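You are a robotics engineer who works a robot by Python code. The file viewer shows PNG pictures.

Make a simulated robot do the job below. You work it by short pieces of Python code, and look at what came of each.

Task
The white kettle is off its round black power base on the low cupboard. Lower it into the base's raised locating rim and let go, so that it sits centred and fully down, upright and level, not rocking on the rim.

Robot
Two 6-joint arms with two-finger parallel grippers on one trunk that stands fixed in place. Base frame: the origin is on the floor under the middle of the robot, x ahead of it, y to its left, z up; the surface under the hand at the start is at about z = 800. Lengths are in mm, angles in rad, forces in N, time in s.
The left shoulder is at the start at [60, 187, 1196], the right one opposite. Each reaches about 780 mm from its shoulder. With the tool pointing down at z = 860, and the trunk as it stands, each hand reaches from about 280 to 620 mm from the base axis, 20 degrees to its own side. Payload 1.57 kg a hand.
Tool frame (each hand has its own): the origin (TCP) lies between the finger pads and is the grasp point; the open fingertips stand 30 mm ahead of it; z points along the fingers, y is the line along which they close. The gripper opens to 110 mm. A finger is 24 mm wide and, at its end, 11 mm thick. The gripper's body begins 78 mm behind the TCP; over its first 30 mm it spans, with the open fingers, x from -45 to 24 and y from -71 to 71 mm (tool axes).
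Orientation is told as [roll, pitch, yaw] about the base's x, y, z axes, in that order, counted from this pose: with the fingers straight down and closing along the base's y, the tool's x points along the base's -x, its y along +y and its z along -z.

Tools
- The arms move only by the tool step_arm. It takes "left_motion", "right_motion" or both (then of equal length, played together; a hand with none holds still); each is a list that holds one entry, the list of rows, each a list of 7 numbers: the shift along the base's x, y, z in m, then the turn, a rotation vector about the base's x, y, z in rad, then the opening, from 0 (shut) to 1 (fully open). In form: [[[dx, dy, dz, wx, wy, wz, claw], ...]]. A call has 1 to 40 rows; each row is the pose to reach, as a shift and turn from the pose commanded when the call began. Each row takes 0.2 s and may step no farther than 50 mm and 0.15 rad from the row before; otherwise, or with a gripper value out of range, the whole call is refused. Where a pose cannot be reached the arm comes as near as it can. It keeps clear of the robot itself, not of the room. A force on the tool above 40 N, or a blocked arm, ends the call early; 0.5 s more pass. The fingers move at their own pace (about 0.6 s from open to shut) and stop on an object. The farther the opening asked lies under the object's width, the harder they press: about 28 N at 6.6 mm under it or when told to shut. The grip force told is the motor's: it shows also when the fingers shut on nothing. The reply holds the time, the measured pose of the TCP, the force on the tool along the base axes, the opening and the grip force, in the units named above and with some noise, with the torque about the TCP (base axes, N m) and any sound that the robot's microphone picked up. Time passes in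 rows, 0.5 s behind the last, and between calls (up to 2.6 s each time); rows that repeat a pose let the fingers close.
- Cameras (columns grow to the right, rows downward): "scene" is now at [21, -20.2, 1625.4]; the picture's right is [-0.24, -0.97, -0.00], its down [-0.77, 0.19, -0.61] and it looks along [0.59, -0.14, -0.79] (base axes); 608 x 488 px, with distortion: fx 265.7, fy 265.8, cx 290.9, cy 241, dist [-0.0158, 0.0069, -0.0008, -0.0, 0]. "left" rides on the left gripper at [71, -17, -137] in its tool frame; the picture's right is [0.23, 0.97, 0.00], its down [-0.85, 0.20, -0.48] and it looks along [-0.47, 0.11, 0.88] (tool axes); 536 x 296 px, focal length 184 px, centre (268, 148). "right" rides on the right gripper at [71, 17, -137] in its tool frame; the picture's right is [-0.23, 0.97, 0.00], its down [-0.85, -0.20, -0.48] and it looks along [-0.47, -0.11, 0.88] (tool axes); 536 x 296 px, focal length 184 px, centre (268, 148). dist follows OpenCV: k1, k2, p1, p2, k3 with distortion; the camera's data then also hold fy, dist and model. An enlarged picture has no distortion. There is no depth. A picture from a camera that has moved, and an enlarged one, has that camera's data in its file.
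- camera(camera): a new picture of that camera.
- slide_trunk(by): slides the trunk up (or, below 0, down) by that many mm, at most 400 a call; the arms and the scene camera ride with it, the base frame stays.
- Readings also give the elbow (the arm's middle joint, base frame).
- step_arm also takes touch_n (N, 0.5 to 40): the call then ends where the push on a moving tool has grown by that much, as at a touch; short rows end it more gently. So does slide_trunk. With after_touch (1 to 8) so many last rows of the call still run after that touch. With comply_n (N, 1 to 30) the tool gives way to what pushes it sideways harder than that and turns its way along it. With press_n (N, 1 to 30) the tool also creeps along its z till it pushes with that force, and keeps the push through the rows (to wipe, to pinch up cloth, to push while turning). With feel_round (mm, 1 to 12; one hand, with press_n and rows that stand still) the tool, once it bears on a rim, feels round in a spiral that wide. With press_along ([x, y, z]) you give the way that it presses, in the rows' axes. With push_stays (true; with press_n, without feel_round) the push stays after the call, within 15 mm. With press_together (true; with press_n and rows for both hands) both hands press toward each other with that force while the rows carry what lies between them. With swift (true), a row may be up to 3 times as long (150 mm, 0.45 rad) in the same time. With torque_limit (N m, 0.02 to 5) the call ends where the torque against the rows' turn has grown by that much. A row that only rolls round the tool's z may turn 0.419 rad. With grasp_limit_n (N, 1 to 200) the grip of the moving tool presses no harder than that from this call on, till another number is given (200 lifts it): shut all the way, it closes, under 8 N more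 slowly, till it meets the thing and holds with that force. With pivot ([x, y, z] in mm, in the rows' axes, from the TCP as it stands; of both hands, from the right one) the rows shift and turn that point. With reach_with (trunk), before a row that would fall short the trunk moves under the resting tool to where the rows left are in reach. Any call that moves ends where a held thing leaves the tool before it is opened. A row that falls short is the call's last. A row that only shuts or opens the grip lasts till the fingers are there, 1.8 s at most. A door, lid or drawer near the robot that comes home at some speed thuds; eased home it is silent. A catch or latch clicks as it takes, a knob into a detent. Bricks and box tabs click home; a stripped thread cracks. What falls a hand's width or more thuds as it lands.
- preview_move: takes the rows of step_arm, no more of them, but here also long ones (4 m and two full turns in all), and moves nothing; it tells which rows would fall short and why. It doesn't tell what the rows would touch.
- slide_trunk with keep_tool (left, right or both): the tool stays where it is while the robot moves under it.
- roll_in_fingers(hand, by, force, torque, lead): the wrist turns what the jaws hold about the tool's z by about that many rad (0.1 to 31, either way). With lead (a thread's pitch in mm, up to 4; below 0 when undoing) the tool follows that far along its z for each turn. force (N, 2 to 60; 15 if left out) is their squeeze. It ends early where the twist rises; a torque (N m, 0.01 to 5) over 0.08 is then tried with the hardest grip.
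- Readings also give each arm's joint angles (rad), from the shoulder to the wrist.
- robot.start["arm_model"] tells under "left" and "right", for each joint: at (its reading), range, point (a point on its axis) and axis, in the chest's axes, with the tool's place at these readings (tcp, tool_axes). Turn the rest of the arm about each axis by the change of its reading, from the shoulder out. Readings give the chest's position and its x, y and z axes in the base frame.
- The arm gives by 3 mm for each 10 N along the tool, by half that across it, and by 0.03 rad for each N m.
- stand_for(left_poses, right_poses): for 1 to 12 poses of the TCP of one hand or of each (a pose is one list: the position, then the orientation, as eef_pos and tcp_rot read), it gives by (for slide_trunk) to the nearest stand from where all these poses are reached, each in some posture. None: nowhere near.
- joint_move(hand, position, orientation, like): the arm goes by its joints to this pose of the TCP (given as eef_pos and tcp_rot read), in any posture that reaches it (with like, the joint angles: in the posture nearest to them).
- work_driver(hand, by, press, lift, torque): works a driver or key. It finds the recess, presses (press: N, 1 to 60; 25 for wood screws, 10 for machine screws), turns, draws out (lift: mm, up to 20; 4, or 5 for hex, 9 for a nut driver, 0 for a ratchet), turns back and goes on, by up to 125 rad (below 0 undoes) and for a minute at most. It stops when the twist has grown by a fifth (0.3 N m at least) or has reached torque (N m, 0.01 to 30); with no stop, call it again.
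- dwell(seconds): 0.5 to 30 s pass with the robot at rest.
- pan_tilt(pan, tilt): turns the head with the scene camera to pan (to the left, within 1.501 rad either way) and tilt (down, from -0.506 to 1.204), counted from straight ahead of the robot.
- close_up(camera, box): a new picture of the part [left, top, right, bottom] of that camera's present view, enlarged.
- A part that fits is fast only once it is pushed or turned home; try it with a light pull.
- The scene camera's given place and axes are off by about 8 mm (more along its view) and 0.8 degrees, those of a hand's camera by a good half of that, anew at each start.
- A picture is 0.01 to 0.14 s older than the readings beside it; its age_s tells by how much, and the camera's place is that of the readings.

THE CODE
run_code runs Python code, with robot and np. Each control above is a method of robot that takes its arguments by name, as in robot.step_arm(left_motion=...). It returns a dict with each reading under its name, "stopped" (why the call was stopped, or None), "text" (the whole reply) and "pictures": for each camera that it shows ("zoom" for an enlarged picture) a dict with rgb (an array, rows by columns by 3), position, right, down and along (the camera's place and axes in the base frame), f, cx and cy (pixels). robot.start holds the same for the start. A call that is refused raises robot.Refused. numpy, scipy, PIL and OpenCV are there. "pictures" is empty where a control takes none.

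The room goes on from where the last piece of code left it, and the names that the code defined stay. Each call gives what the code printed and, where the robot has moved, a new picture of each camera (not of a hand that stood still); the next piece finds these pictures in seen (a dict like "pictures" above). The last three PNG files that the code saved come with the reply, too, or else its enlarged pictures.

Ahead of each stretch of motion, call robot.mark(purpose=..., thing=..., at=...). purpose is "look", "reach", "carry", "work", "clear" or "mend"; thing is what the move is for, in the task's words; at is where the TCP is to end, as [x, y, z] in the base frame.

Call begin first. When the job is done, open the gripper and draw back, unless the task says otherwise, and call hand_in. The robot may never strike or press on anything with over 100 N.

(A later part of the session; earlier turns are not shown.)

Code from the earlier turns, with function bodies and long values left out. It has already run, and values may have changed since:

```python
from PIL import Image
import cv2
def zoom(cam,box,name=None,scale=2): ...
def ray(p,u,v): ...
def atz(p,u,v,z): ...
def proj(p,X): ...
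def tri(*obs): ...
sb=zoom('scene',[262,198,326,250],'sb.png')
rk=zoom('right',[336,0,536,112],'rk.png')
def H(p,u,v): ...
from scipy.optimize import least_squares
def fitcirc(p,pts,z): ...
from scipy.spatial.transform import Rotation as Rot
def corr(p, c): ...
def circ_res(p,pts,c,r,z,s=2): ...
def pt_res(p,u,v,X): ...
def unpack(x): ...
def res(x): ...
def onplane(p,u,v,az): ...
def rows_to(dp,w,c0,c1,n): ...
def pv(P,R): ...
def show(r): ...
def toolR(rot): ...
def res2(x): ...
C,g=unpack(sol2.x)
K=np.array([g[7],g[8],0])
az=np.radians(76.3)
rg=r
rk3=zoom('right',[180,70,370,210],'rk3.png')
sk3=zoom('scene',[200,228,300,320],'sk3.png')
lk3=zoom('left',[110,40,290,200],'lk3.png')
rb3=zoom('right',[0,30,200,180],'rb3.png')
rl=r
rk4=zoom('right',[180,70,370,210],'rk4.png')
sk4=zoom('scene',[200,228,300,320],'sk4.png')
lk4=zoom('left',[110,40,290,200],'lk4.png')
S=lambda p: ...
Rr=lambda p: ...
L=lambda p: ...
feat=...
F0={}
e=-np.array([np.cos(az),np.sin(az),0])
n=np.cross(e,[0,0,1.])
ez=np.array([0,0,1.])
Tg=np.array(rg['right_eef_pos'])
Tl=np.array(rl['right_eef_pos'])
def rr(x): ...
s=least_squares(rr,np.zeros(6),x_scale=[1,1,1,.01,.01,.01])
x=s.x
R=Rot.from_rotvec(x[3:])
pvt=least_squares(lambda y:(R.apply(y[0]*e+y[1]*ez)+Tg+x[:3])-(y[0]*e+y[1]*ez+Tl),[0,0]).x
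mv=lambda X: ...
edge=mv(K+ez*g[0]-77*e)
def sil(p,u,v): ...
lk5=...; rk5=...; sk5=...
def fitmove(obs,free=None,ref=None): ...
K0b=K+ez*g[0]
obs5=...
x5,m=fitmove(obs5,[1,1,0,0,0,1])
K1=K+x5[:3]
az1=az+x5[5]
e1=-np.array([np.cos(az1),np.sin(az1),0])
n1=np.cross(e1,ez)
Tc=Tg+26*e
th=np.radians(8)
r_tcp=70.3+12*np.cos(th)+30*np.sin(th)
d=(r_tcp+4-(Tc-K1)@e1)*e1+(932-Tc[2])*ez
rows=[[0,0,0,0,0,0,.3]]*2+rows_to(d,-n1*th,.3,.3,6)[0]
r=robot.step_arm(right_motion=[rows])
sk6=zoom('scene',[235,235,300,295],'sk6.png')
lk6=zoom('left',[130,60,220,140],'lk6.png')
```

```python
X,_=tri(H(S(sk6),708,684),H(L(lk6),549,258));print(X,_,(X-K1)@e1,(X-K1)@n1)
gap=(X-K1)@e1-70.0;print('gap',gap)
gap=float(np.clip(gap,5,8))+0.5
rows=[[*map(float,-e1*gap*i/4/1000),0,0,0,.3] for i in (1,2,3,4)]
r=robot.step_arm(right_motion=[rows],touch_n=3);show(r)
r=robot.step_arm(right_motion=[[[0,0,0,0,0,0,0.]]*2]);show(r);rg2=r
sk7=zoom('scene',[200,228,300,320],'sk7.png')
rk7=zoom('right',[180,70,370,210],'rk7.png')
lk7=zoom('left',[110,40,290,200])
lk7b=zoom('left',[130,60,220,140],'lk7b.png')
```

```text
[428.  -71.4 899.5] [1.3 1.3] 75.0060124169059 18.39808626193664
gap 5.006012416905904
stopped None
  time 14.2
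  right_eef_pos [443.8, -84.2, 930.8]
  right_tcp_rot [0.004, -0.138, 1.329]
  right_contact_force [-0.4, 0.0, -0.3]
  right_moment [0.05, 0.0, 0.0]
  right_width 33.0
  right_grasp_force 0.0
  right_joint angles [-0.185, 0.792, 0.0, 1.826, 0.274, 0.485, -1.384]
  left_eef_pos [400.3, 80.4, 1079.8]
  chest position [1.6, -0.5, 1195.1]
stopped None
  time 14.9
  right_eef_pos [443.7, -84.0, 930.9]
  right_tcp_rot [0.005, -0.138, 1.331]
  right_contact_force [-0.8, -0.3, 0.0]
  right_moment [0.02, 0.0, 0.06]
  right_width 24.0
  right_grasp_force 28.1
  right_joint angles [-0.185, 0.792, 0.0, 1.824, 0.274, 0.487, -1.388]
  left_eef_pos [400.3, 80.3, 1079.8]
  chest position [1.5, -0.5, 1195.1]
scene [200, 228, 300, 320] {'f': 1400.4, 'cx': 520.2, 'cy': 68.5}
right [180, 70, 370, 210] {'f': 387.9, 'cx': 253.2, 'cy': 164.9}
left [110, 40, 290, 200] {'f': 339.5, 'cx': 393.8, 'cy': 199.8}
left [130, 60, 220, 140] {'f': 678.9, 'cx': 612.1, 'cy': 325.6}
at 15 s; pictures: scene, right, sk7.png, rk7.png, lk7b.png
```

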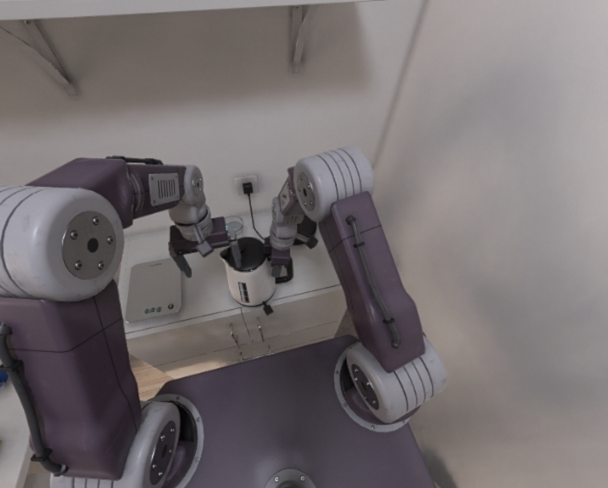

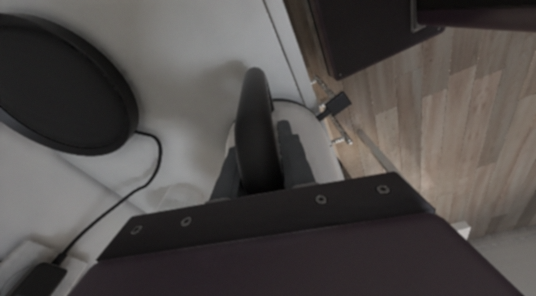

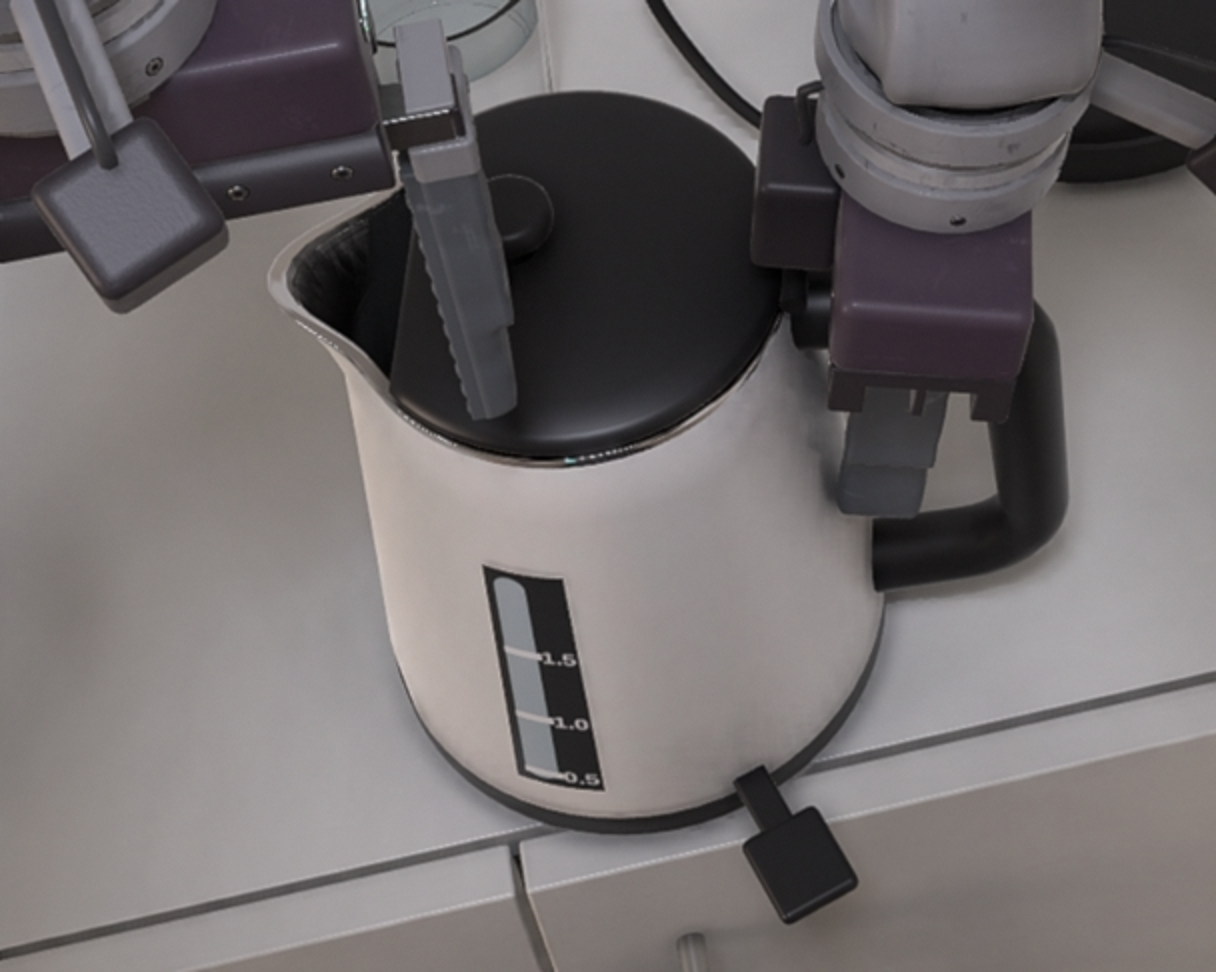

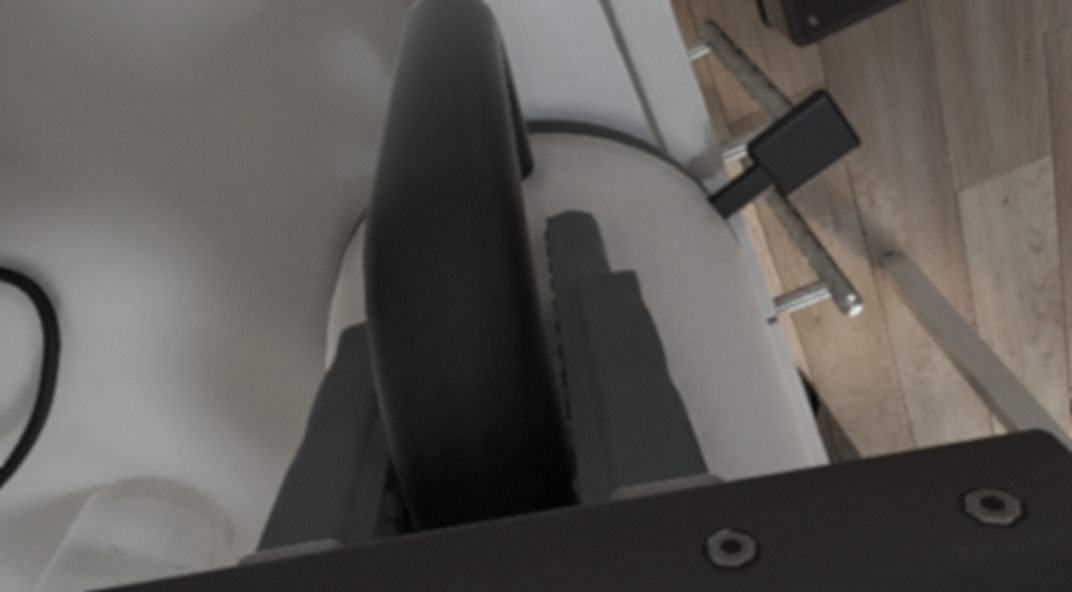

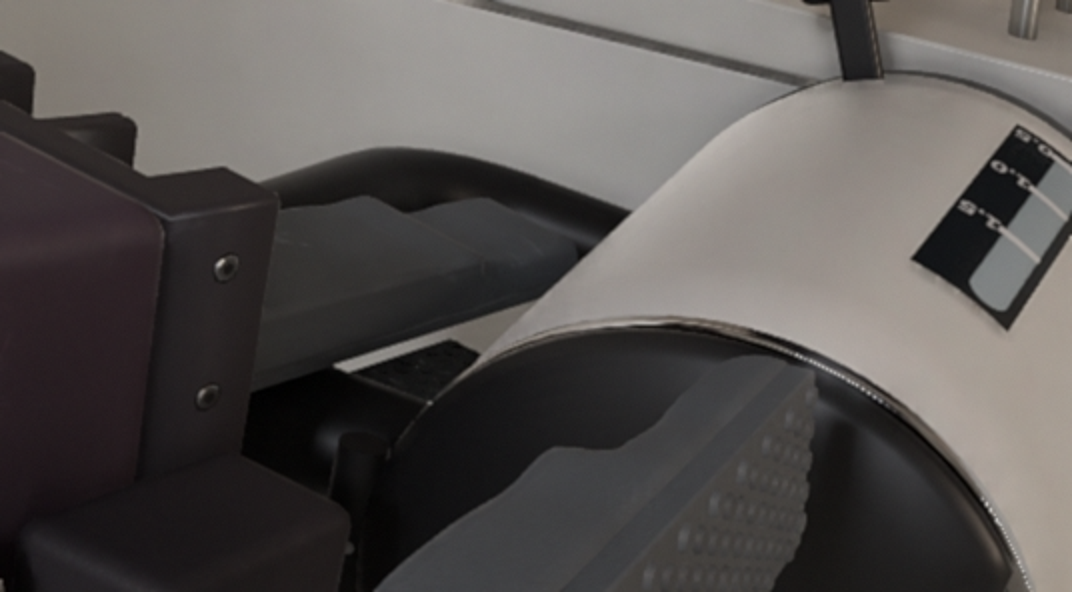

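```python
robot.mark(purpose='carry',thing='white kettle',at=[599,-207,940])
rows=rows_to([0,0,28],-n1*0.035,0,0,6)[0]
rows+=[rows[-1]]*2
r=robot.step_arm(right_motion=[rows]);show(r);print(r['right_mean force']);rl2=r
sk8=zoom('scene',[200,228,300,320],'sk8.png')
rk8=zoom('right',[180,70,370,210],'rk8.png')
lk8=zoom('left',[110,40,290,200],'lk8.png')
```

```text
stopped None
  time 17.8
  right_eef_pos [442.9, -83.5, 958.3]
  right_tcp_rot [0.0, -0.174, 1.333]
  right_contact_force [0.3, 0.2, -12.7]
  right_moment [-0.72, 0.2, 0.01]
  right_width 24.0
  right_grasp_force 28.1
  right_joint angles [-0.168, 0.703, 0.0, 1.862, 0.323, 0.525, -1.442]
  left_eef_pos [398.6, 80.2, 1078.2]
  chest position [3.9, -0.6, 1196.9]
[0.01, 0.1, -12.69]
scene [200, 228, 300, 320] {'f': 1400.4, 'cx': 520.2, 'cy': 68.5}
right [180, 70, 370, 210] {'f': 387.9, 'cx': 253.2, 'cy': 164.9}
left [110, 40, 290, 200] {'f': 339.5, 'cx': 393.8, 'cy': 199.8}
at 18 s; pictures: scene, right, sk8.png, rk8.png, lk8.png
```

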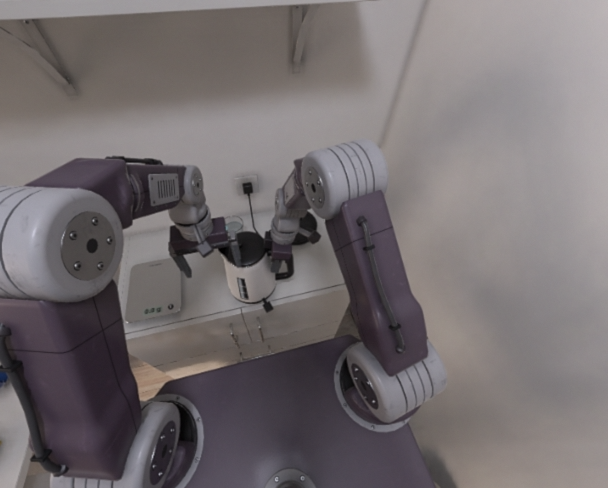

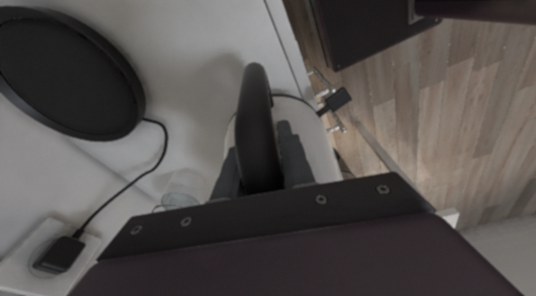

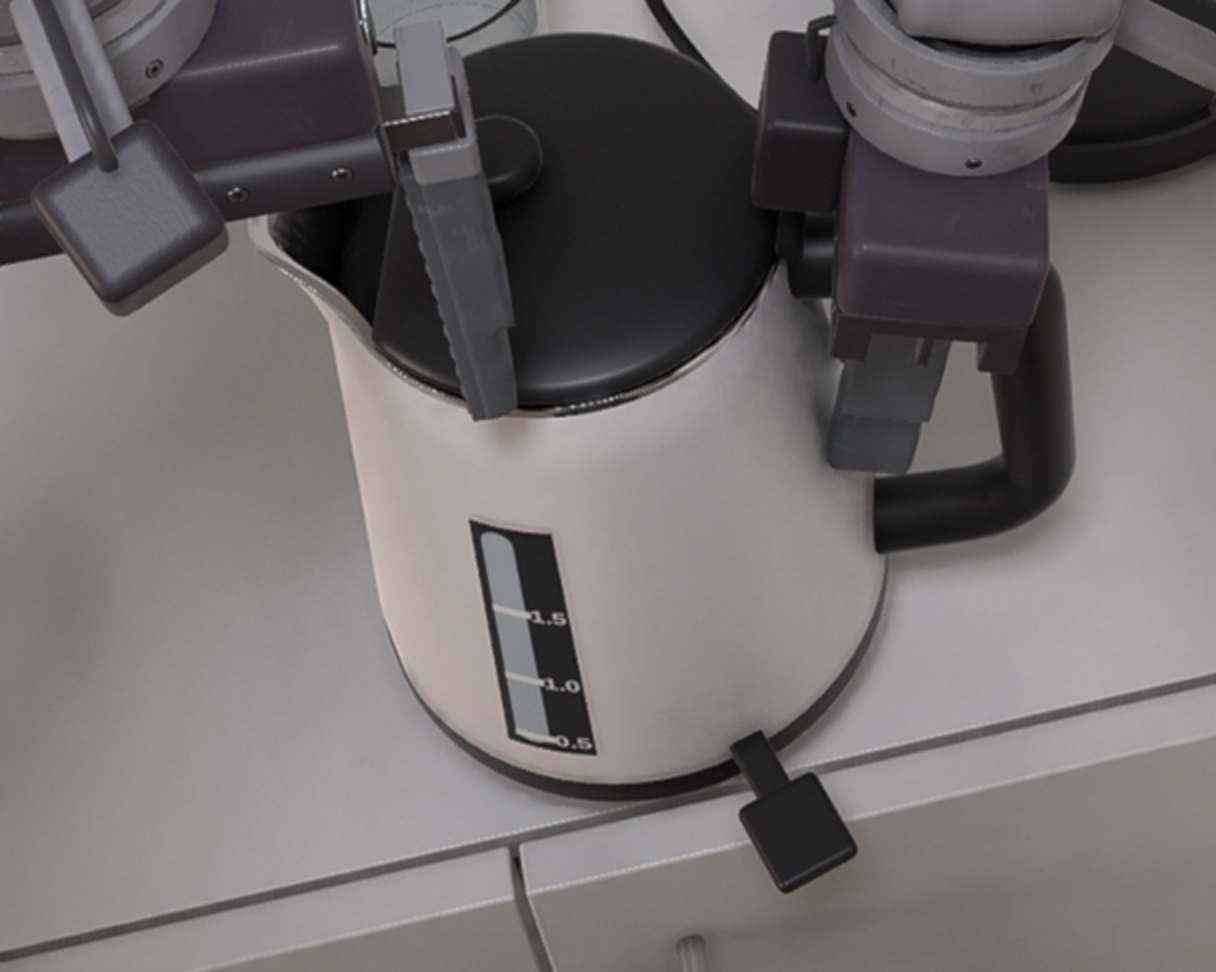

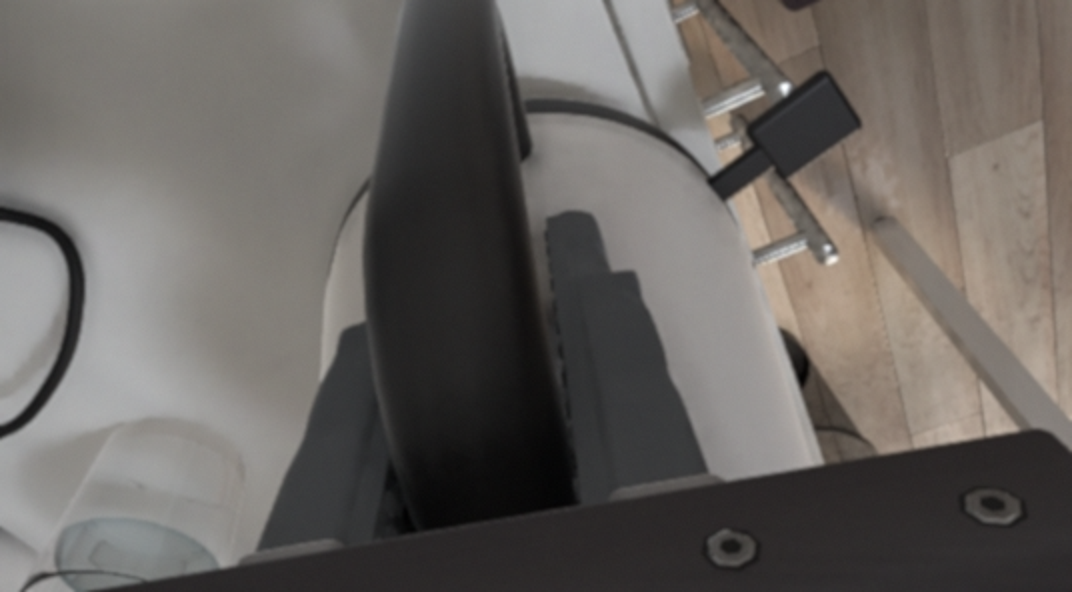

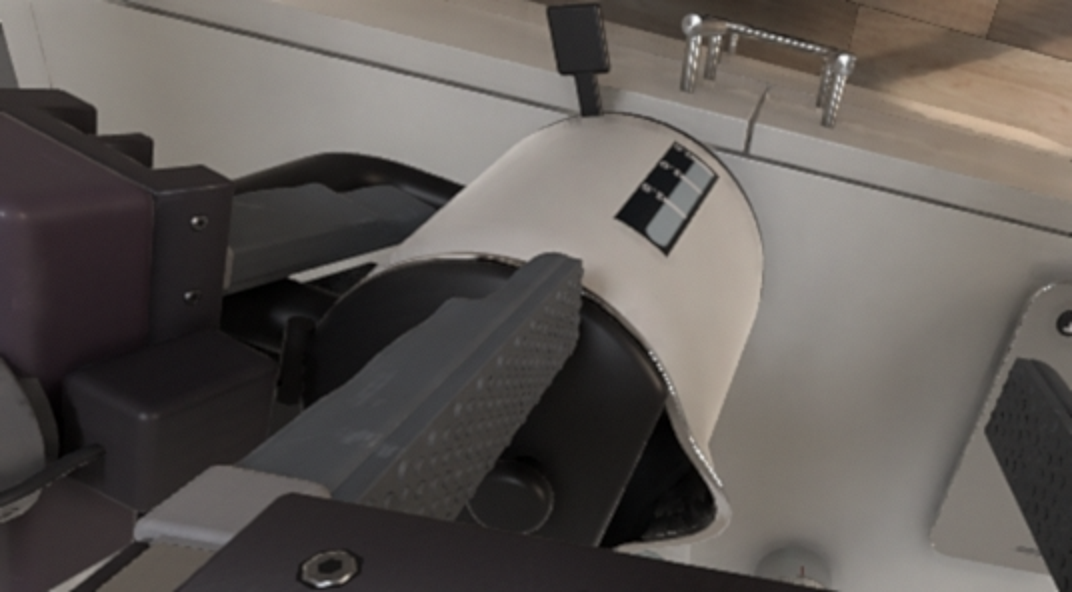

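```python
obs8={'gTL':[H(S(sk3),470,519),H(L(lk3),668,256)],'gTR':[H(S(sk3),552,534),H(L(lk3),613,217)],'gBL':[H(S(sk3),509,738),H(L(lk3),720,176)],'gBR':[H(S(sk3),597,754),H(L(lk3),674,141)],
'lever':[H(S(sk3),746,738),H(L(lk3),591,115),H(Rr(rk8),716,190)],'lidc':[H(S(sk3),371,331),H(L(lk3),667,398)]}
x8,m=fitmove(obs8);print(x8,m,np.degrees(x8[3:]@n1),np.degrees(x8[3:]@e1))
Kb=K0b+x8[:3];print('bottom centre',Kb)
T8=np.array(rl2['right_eef_pos']);print('rel',(Kb-T8)@e1,(Kb-T8)@n1,(Kb-T8)[2])
rb8=zoom('right',[0,0,200,150],'rb8.png')
def circle(c,R,z,N=180):
    a=np.linspace(0,2*np.pi,N,endpoint=False);return np.stack([c[0]+R*np.cos(a),c[1]+R*np.sin(a),np.full(N,z)],1)
def overlay(p,curves,name,gain=1.0):
    im=np.clip((p['rgb']/255.)**gain*255,0,255).astype(np.uint8)
    im=cv2.resize(im,None,fx=2,fy=2,interpolation=cv2.INTER_CUBIC)
    for X,col in curves:
        for u,v in proj(p,X)*2:
            if abs(u)<5000 and abs(v)<5000: cv2.circle(im,(int(round(u)),int(round(v))),1,col,-1)
    Image.fromarray(im).save(name)
B=g[1:3]
bc=[(circle(B,g[3],g[4],90),(255,0,0)),(circle(B,g[5],g[6],90),(0,255,0)),(circle(B,g[3],g[0],90),(0,128,255))]
overlay(Rr(rb8),bc,'o8.png',.6);overlay(Rr(rb3),bc,'o3.png',.6)
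overlay(Rr(rk8),[(circle(Kb,g[9],Kb[2],90),(255,0,0))],'ok8.png',.7)
```

```text
[ -6.534 -27.355  27.256  -0.     -0.003  -0.005] 1.7212660830700712 -0.015894298443847512 0.16550091752378945
bottom centre [463.772  -4.464 831.88 ]
rel -81.73492475524974 -1.3364688231524253 -126.42009053873232
right [0, 0, 200, 150] {'f': 362.1, 'cx': 528.9, 'cy': 292.1}
at 18 s; pictures: o8.png, o3.png, ok8.png
```

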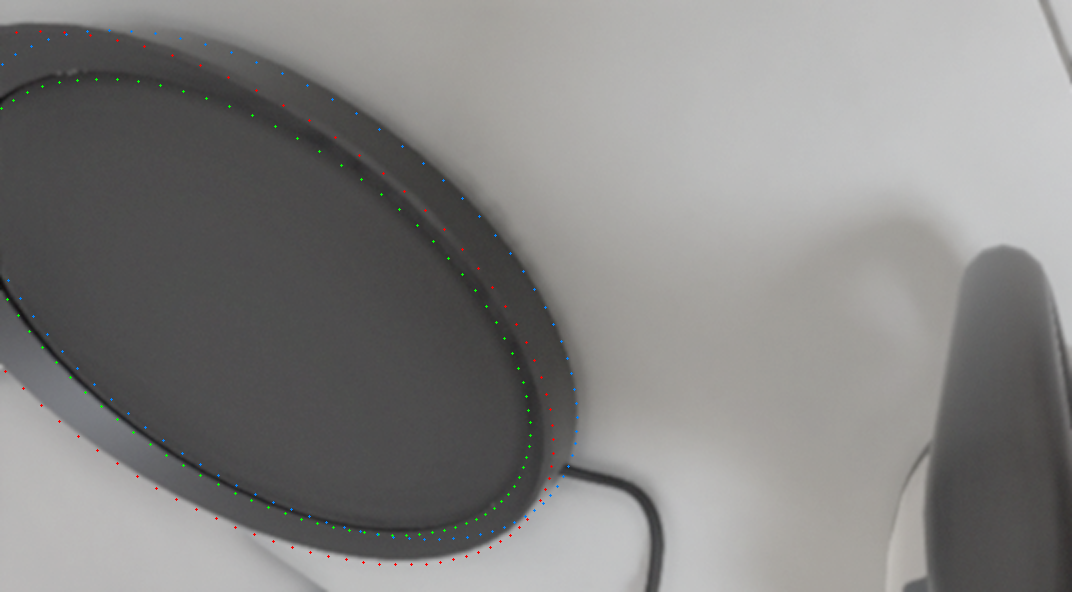

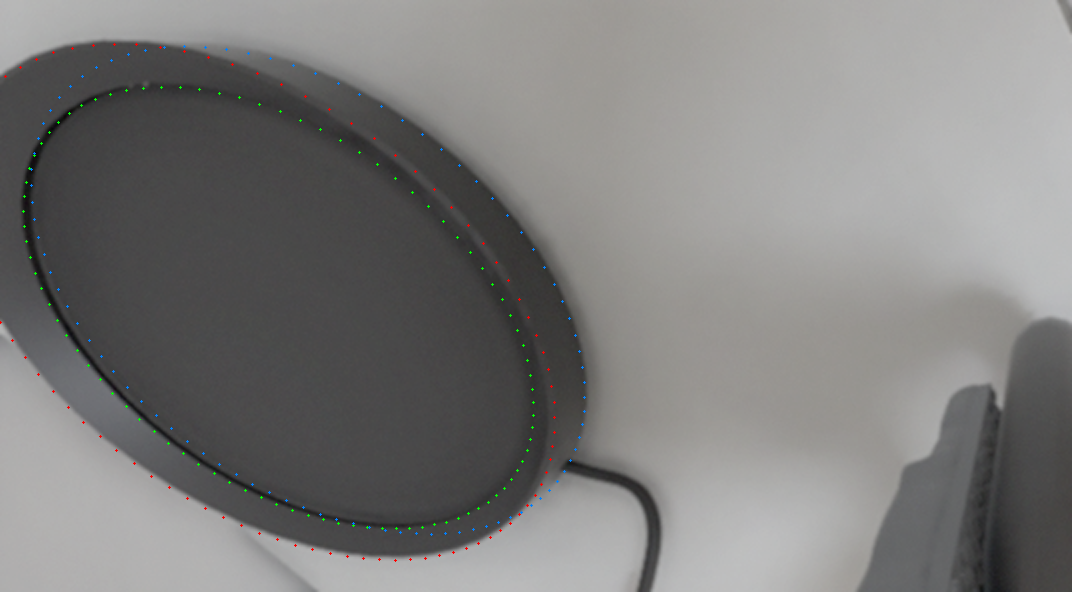

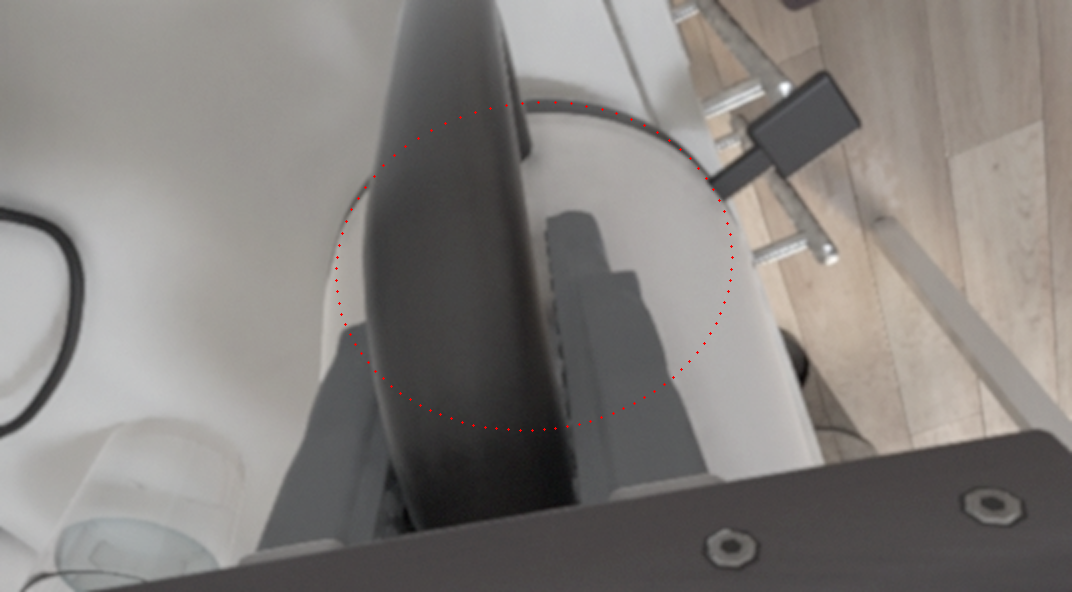

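```python
dyaw=np.radians(10)-az1
goal=np.array([B[0],B[1],834.0])
rel=T8-Kb
N=20;rows=[]
for i in range(1,N+1):
    t=i/N;s=t*t*(3-2*t)
    P=Kb+(goal-Kb)*s+ez*18*np.sin(np.pi*s)**0.7 if i<N else goal
    T=P+Rot.from_euler('z',dyaw*s).apply(rel)
    rows.append([*map(float,(T-T8)/1000),0.,0.,float(dyaw*s),0.])
print(T)
pvw=robot.preview_move(right_motion=[rows])['text'];print(pvw)
if 'every row' in pvw:
    robot.mark(purpose='carry',thing='white kettle',at=[float(T[0]),float(T[1]),939.])
    r=robot.step_arm(right_motion=[rows]);show(r);r9=r
    rk9=zoom('right',[180,60,370,200]);sk9=zoom('scene',[250,170,330,255],'sk9.png');lk9=zoom('left',[60,110,170,200],'lk9.png')
    Kt=toolR(rl2['right_tcp_rot']).T@(Kb-T8); At=toolR(rl2['right_tcp_rot']).T@ez
    Kb9=np.array(r['right_eef_pos'])+toolR(r['right_tcp_rot'])@Kt;print(Kb9,toolR(r['right_tcp_rot'])@At)
    overlay(Rr(rk9),bc+[(circle(Kb9,g[9],Kb9[2],90),(255,255,0))],'ok9.png',.6)
```

```text
[ 602.568 -219.929  960.42 ]
every row is in reach
stopped None
  time 22.6
  right_eef_pos [601.2, -219.6, 961.9]
  right_tcp_rot [-0.005, -0.172, 0.178]
  right_contact_force [0.6, 0.3, -12.3]
  right_moment [-0.17, 0.78, 0.0]
  right_width 24.0
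  right_grasp_force 27.8
  right_joint angles [0.077, 1.068, 0.0, 1.045, 0.052, 0.859, -0.284]
  left_eef_pos [399.6, 79.7, 1079.0]
  chest position [3.4, -2.0, 1196.3]
right [180, 60, 370, 200] {'f': 387.9, 'cx': 253.2, 'cy': 186.1}
scene [250, 170, 330, 255] {'f': 1519.4, 'cx': 309.0, 'cy': 406.1}
left [60, 110, 170, 200] {'f': 603.5, 'cx': 771.2, 'cy': 125.0}
[ 681.805 -207.497  835.327] [0.001 0.005 1.   ]
at 23 s; pictures: scene, right, sk9.png, lk9.png, ok9.png
```

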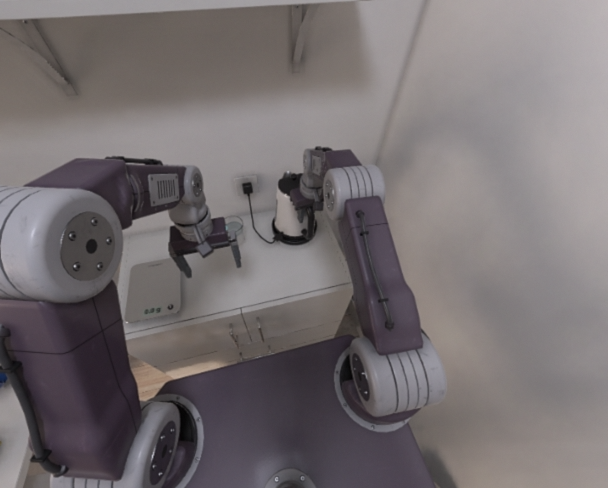

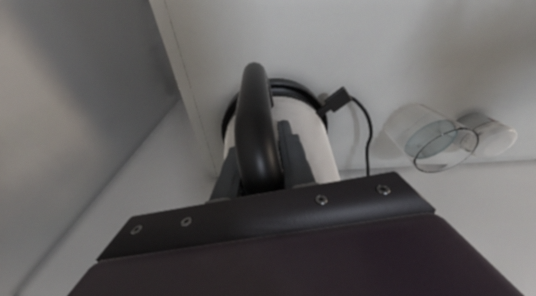

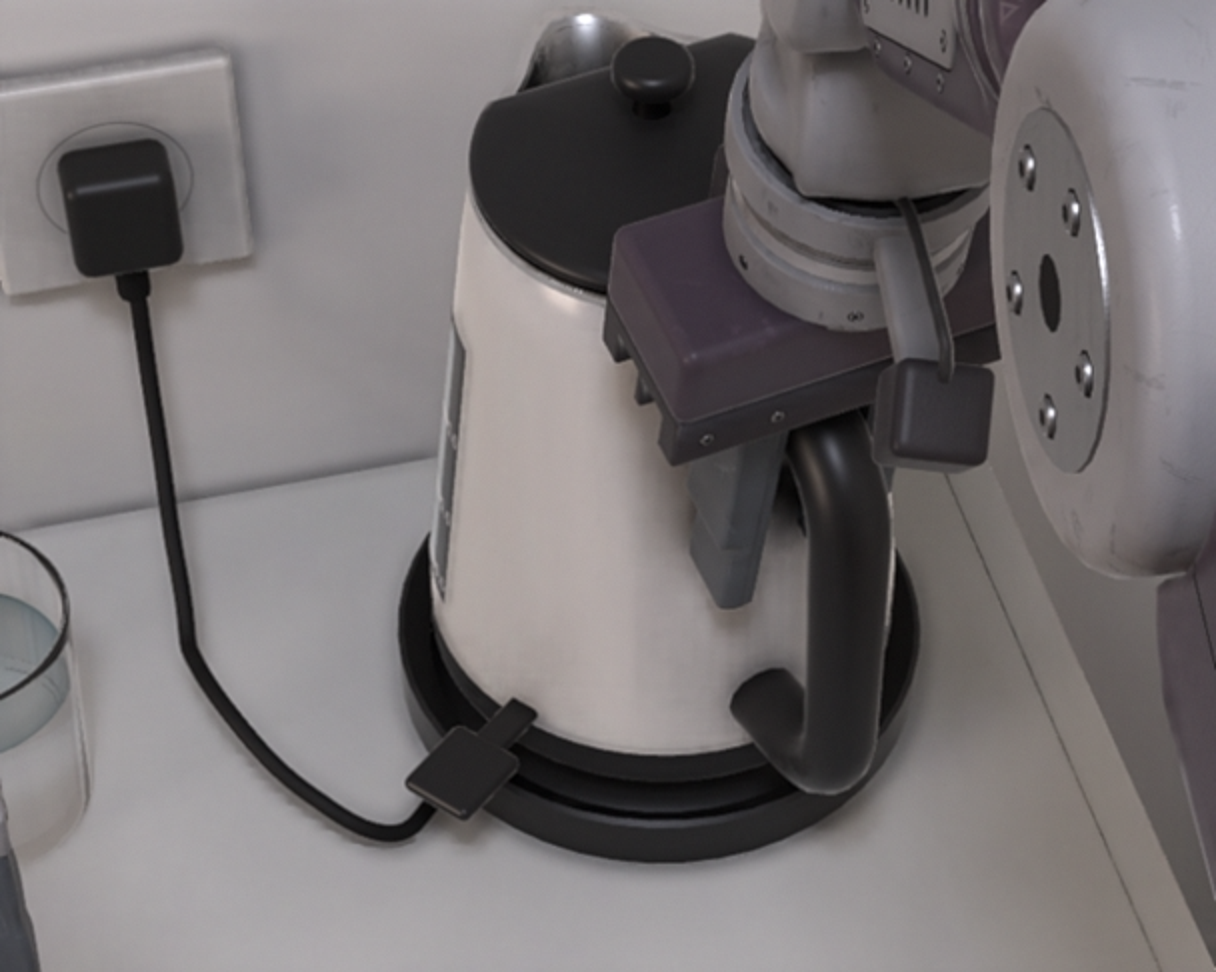

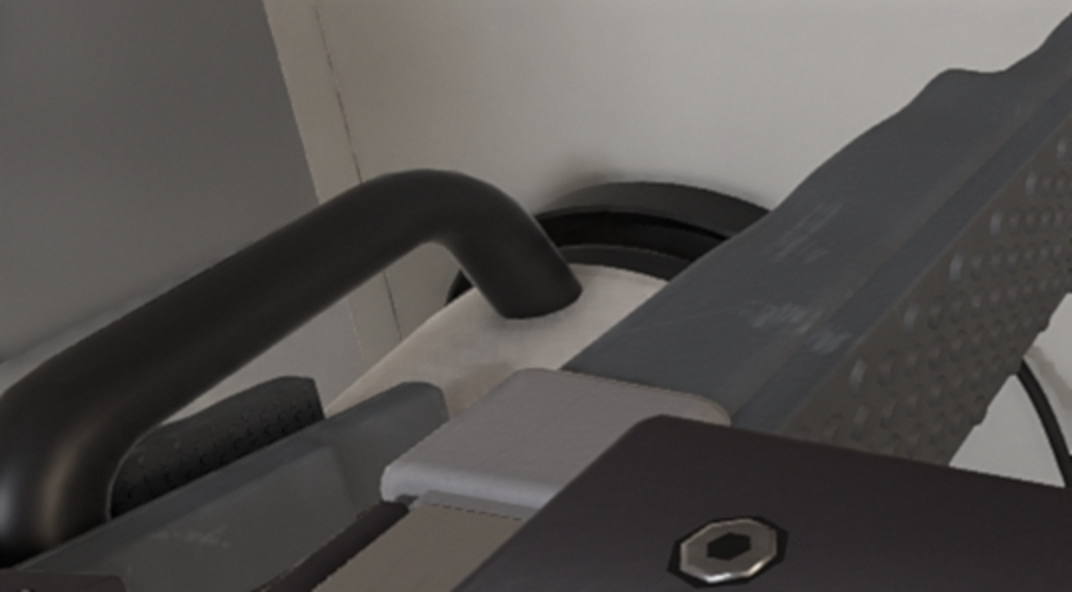

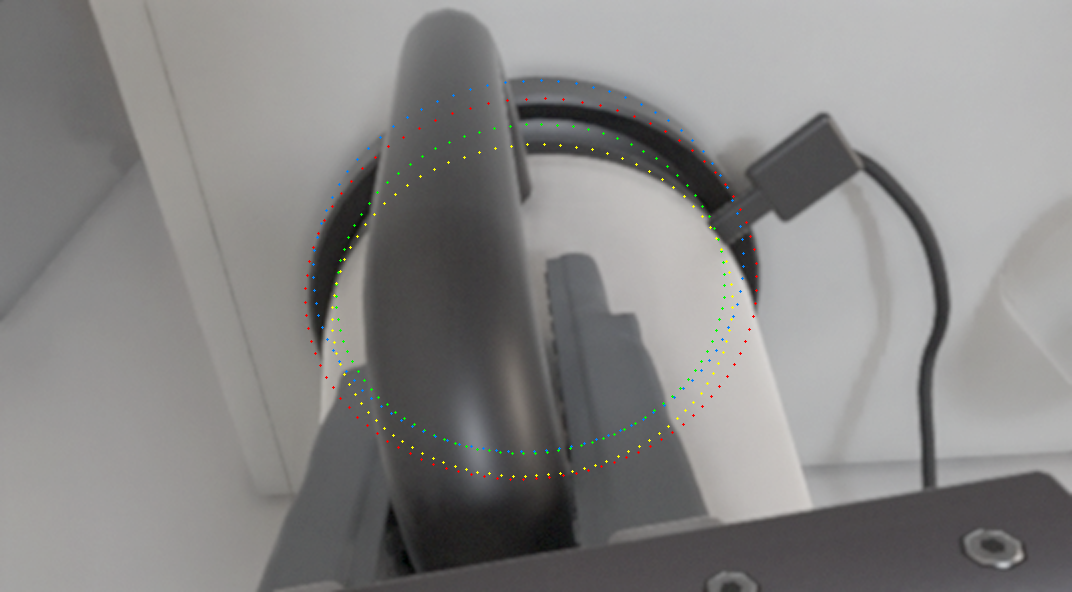

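```python
sk9b=zoom('scene',[262,198,326,250])
overlay(S(sk9b),bc+[(circle(Kb9,g[9],Kb9[2],90),(255,255,0))],'os9.png',.5)
rk9b=zoom('right',[215,68,335,150])
overlay(Rr(rk9b),bc+[(circle(Kb9,g[9],Kb9[2],90),(255,255,0))],'or9.png',.5)
def cfit(p,sets):
    s=least_squares(lambda c:np.concatenate([circ_res(p,pts,c,R,z) for pts,R,z in sets]),B);return s.x,np.abs(s.fun).max()
b1=cfit(Rr(rk9),[([(510,78),(560,77),(620,90),(680,125),(720,165),(380,140),(340,185)],g[3],g[0]),([(308,290),(760,270),(315,345),(758,300)],g[3],g[4])])
k1=cfit(Rr(rk9),[([(530,141),(580,143),(630,157),(680,187),(705,215),(365,222),(345,255),(335,290)],g[9],Kb9[2])])
b2=cfit(S(sk9),[([(500,824),(580,853),(660,862),(740,853),(810,822),(880,765),(420,735)],g[3],g[0]),([(398,630),(920,640),(410,570),(908,580)],g[3],g[4])])
k2=cfit(S(sk9),[([(440,655),(470,705),(540,756),(600,775),(660,782),(720,778),(760,768)],g[9],Kb9[2])])
print(b1,k1,b1[0]-k1[0]);print(b2,k2,b2[0]-k2[0])
```

```text
scene [262, 198, 326, 250] {'f': 2486.7, 'cx': 274.9, 'cy': 401.9}
right [215, 68, 335, 150] {'f': 662.4, 'cx': 242.7, 'cy': 288.8}
(array([ 682.34 , -205.729]), np.float64(0.9376560113835382)) (array([ 680.531, -206.998]), np.float64(0.19983466193035326)) [1.809 1.269]
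(array([ 683.53 , -206.601]), np.float64(1.4768838497751204)) (array([ 680.921, -205.992]), np.float64(0.5929282011620955)) [ 2.608 -0.609]
at 23 s; pictures: os9.png, or9.png
```

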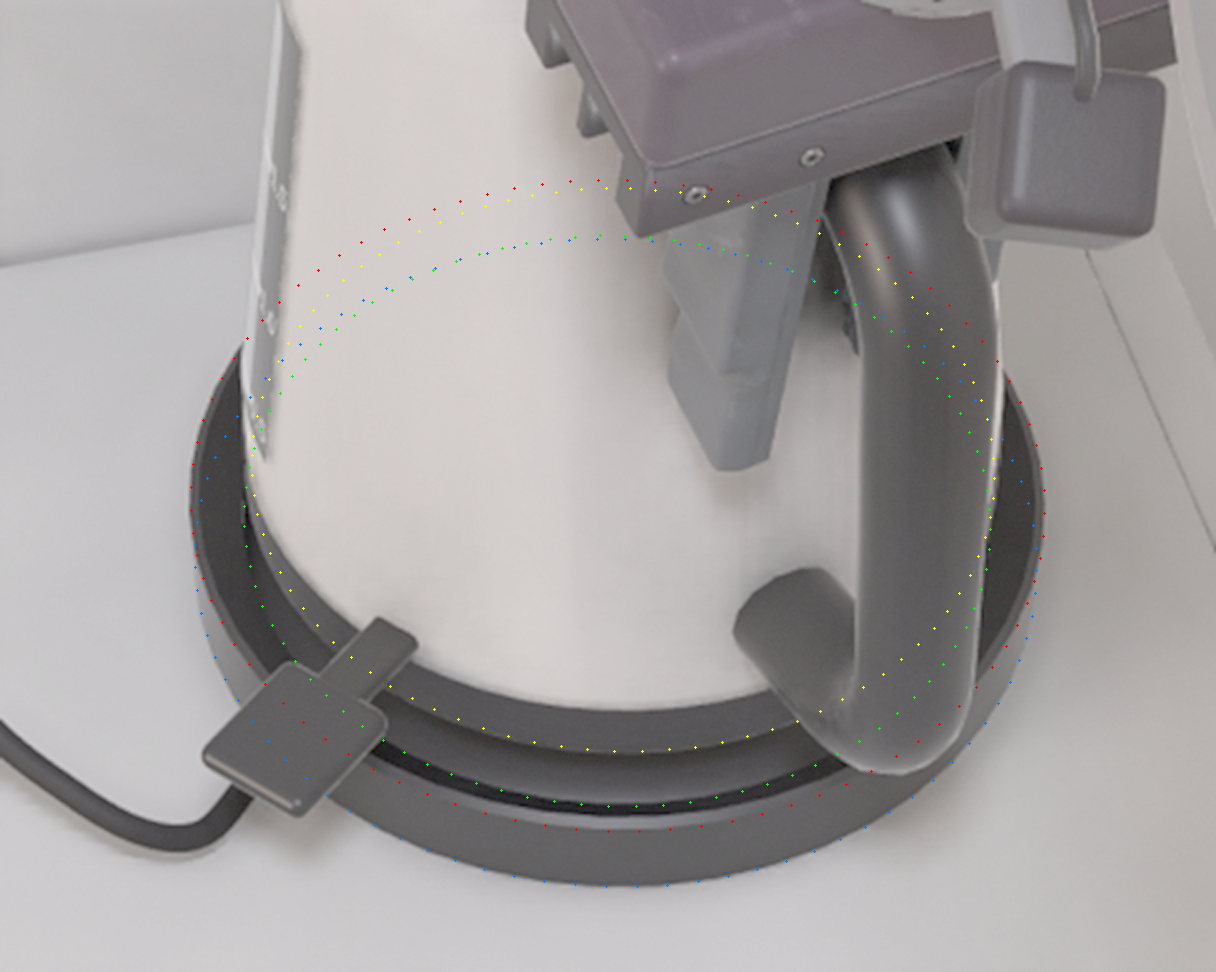

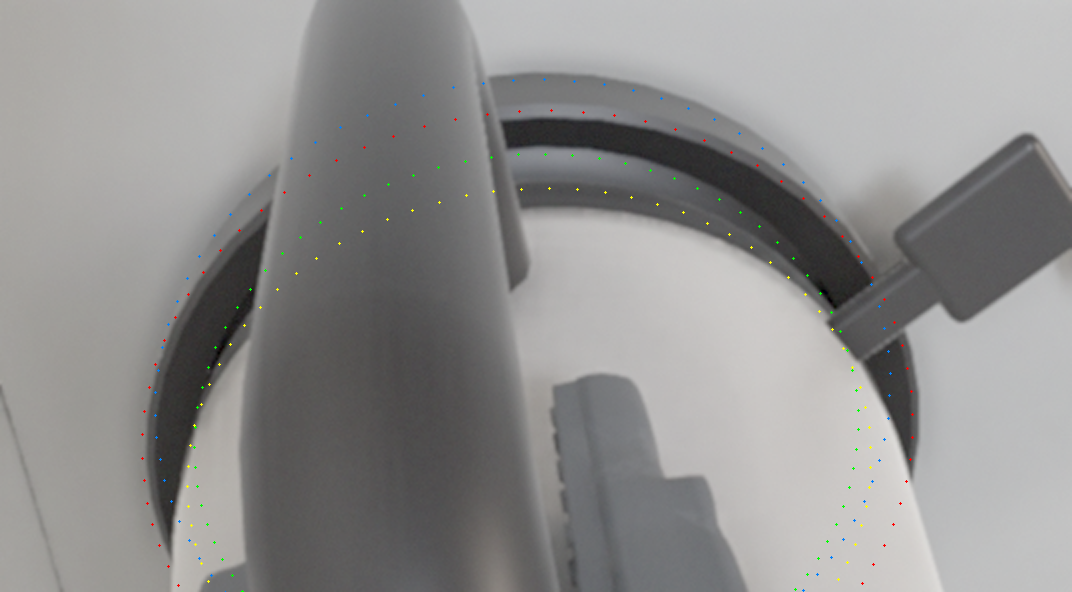

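```python
zs=[2,6,10,13,15,17,18.5,20,21.5,23,24.5,26,27.5]
rows=[[0.002*min(1,z/10),0.0004*min(1,z/10),-z/1000,0,0,0,0.] for z in zs]
r=robot.step_arm(right_motion=[rows],touch_n=9);show(r);print(r['text'][:300]);r10=r
Kb10=np.array(r['right_eef_pos'])+toolR(r['right_tcp_rot'])@Kt;print(Kb10,toolR(r['right_tcp_rot'])@At)
sk10=zoom('scene',[262,198,326,250]);overlay(S(sk10),bc[:2]+[(circle(Kb10,g[9],Kb10[2],90),(255,255,0))],'os10.png',.5)
rk10=zoom('right',[215,68,335,150]);overlay(Rr(rk10),[],'or10.png',.5)
lk10=zoom('left',[95,125,160,175]);overlay(L(lk10),[],'ol10.png',.5)
```

```text
stopped stopped in row 8 (right hand): the force on the tool changed by as much as was asked; the commanded pose now lies on the row's line, as far along as the tool got
  time 24.6
  right_eef_pos [603.8, -221.1, 948.9]
  right_tcp_rot [0.0, -0.178, 0.178]
  right_contact_force [-0.4, 0.1, -9.6]
  right_moment [-0.13, 0.52, 0.04]
  right_width 24.0
  right_grasp_force 27.8
  right_joint angles [0.08, 1.1, 0.0, 1.04, 0.061, 0.827, -0.297]
  left_eef_pos [399.6, 79.9, 1079.0]
  chest position [3.0, -1.7, 1196.2]
time: 24.6
left_eef_pos: [399.6, 79.9, 1079.0]
left_tcp_rot: [0.003, 0.003, 0.001]
left_contact_force: [-0.9, 0.1, -0.9]
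left_moment: [0.0, -0.01, -0.01]
left_width: 110.2
left_grasp_force: 0.0
left_joint angles: [-0.309, 0.368, 0.0, 1.861, 0.0, 0.913, 0.309]
left_elbow: [187.1, 145.6, 1449.3]
right
[ 685.03  -208.18   822.808] [-0.004 -0.001  1.   ]
scene [262, 198, 326, 250] {'f': 2486.7, 'cx': 274.9, 'cy': 401.9}
right [215, 68, 335, 150] {'f': 662.4, 'cx': 242.7, 'cy': 288.8}
left [95, 125, 160, 175] {'f': 1086.3, 'cx': 1099.8, 'cy': 136.2}
at 25 s; pictures: scene, right, os10.png, or10.png, ol10.png
```

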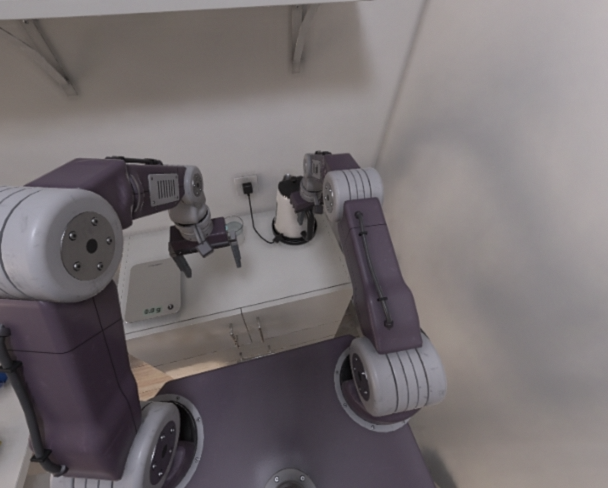

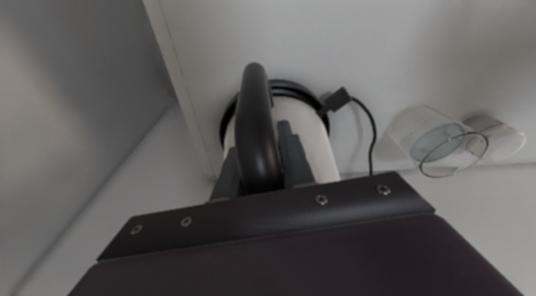

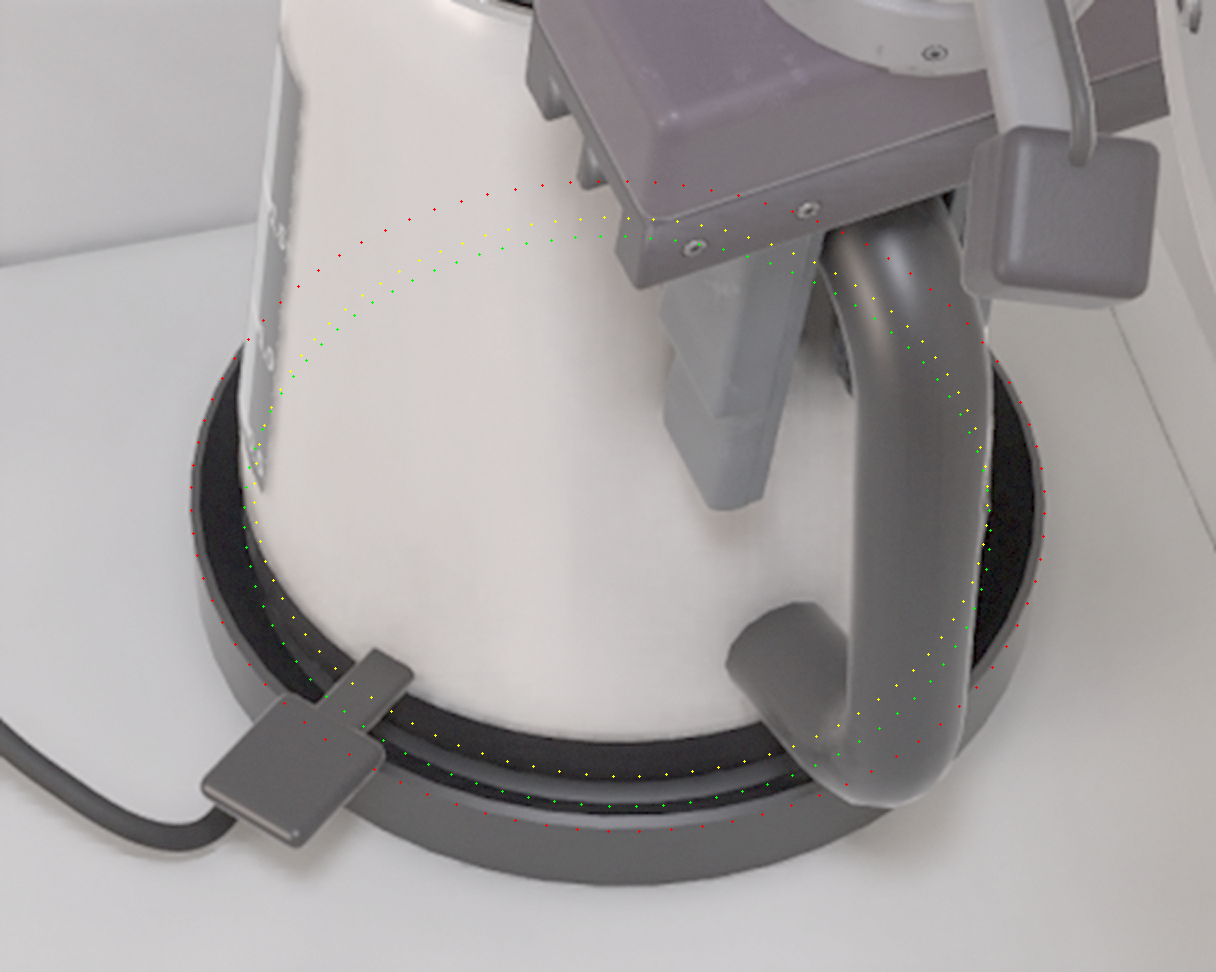

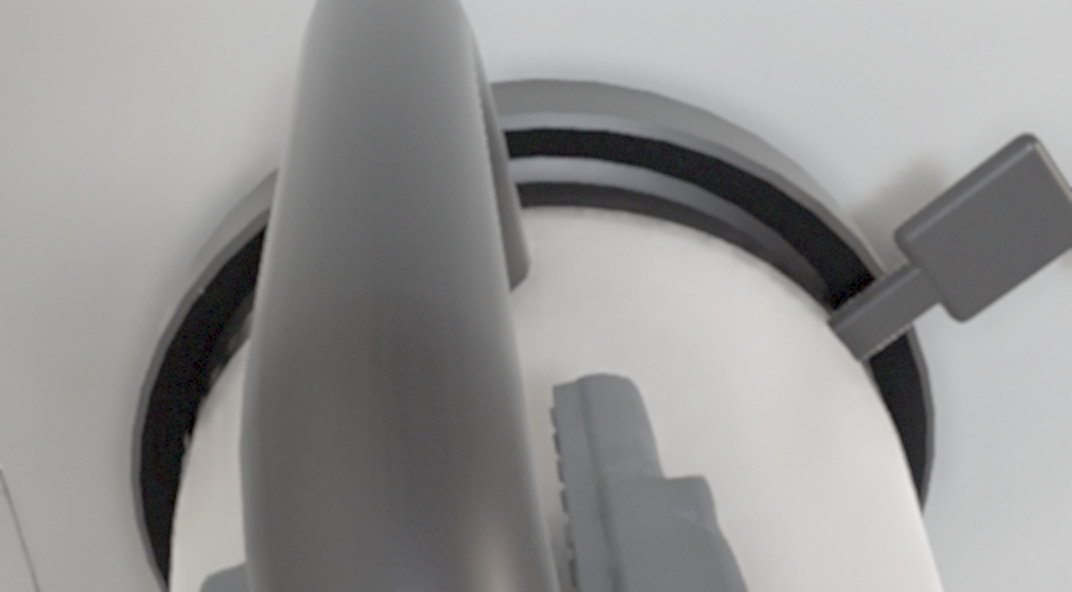

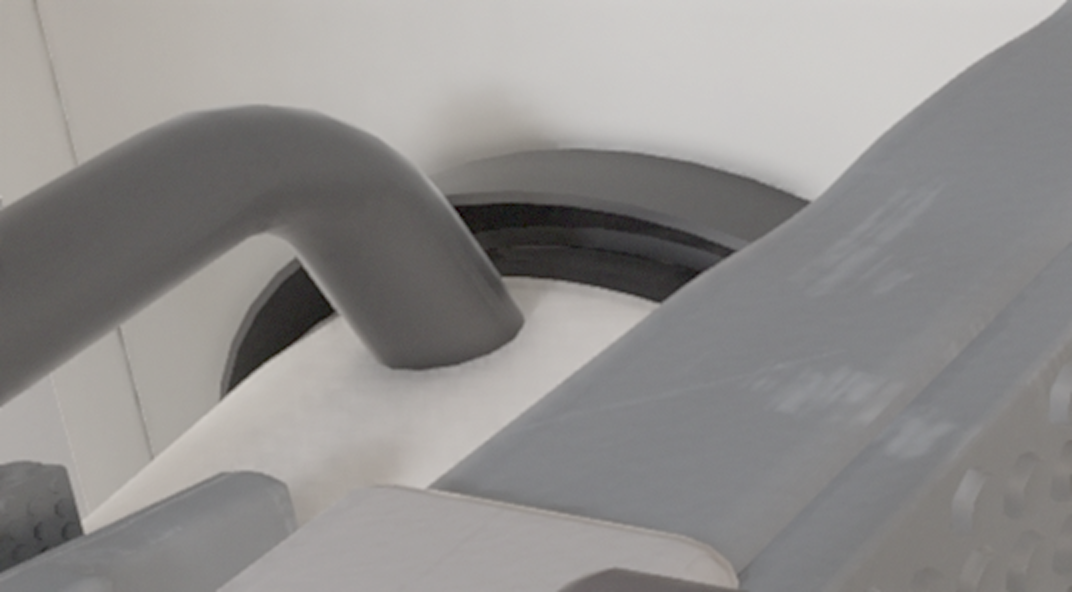

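```python
def zavg(cam,box,n=6):
    zs=[robot.close_up(camera=cam,box=box)['pictures']['zoom'] for _ in range(n)]
    z=dict(zs[0]);z['rgb']=np.mean([q['rgb'].astype(float) for q in zs],0)
    return z
def dark(p,name,curves=(),top=80):
    q=dict(p);q['rgb']=np.clip(p['rgb']/top,0,1)*255;overlay(q,curves,name,.8)
sA=zavg('scene',[268,212,320,250]);dark(sA,'sA.png')
rA=zavg('right',[215,72,335,146]);dark(rA,'rA.png')
dark(sb,'sb_d.png')
print(sA['f'],rA['f'])
```

```text
3108.5 734.0
at 25 s; pictures: sA.png, rA.png, sb_d.png
```

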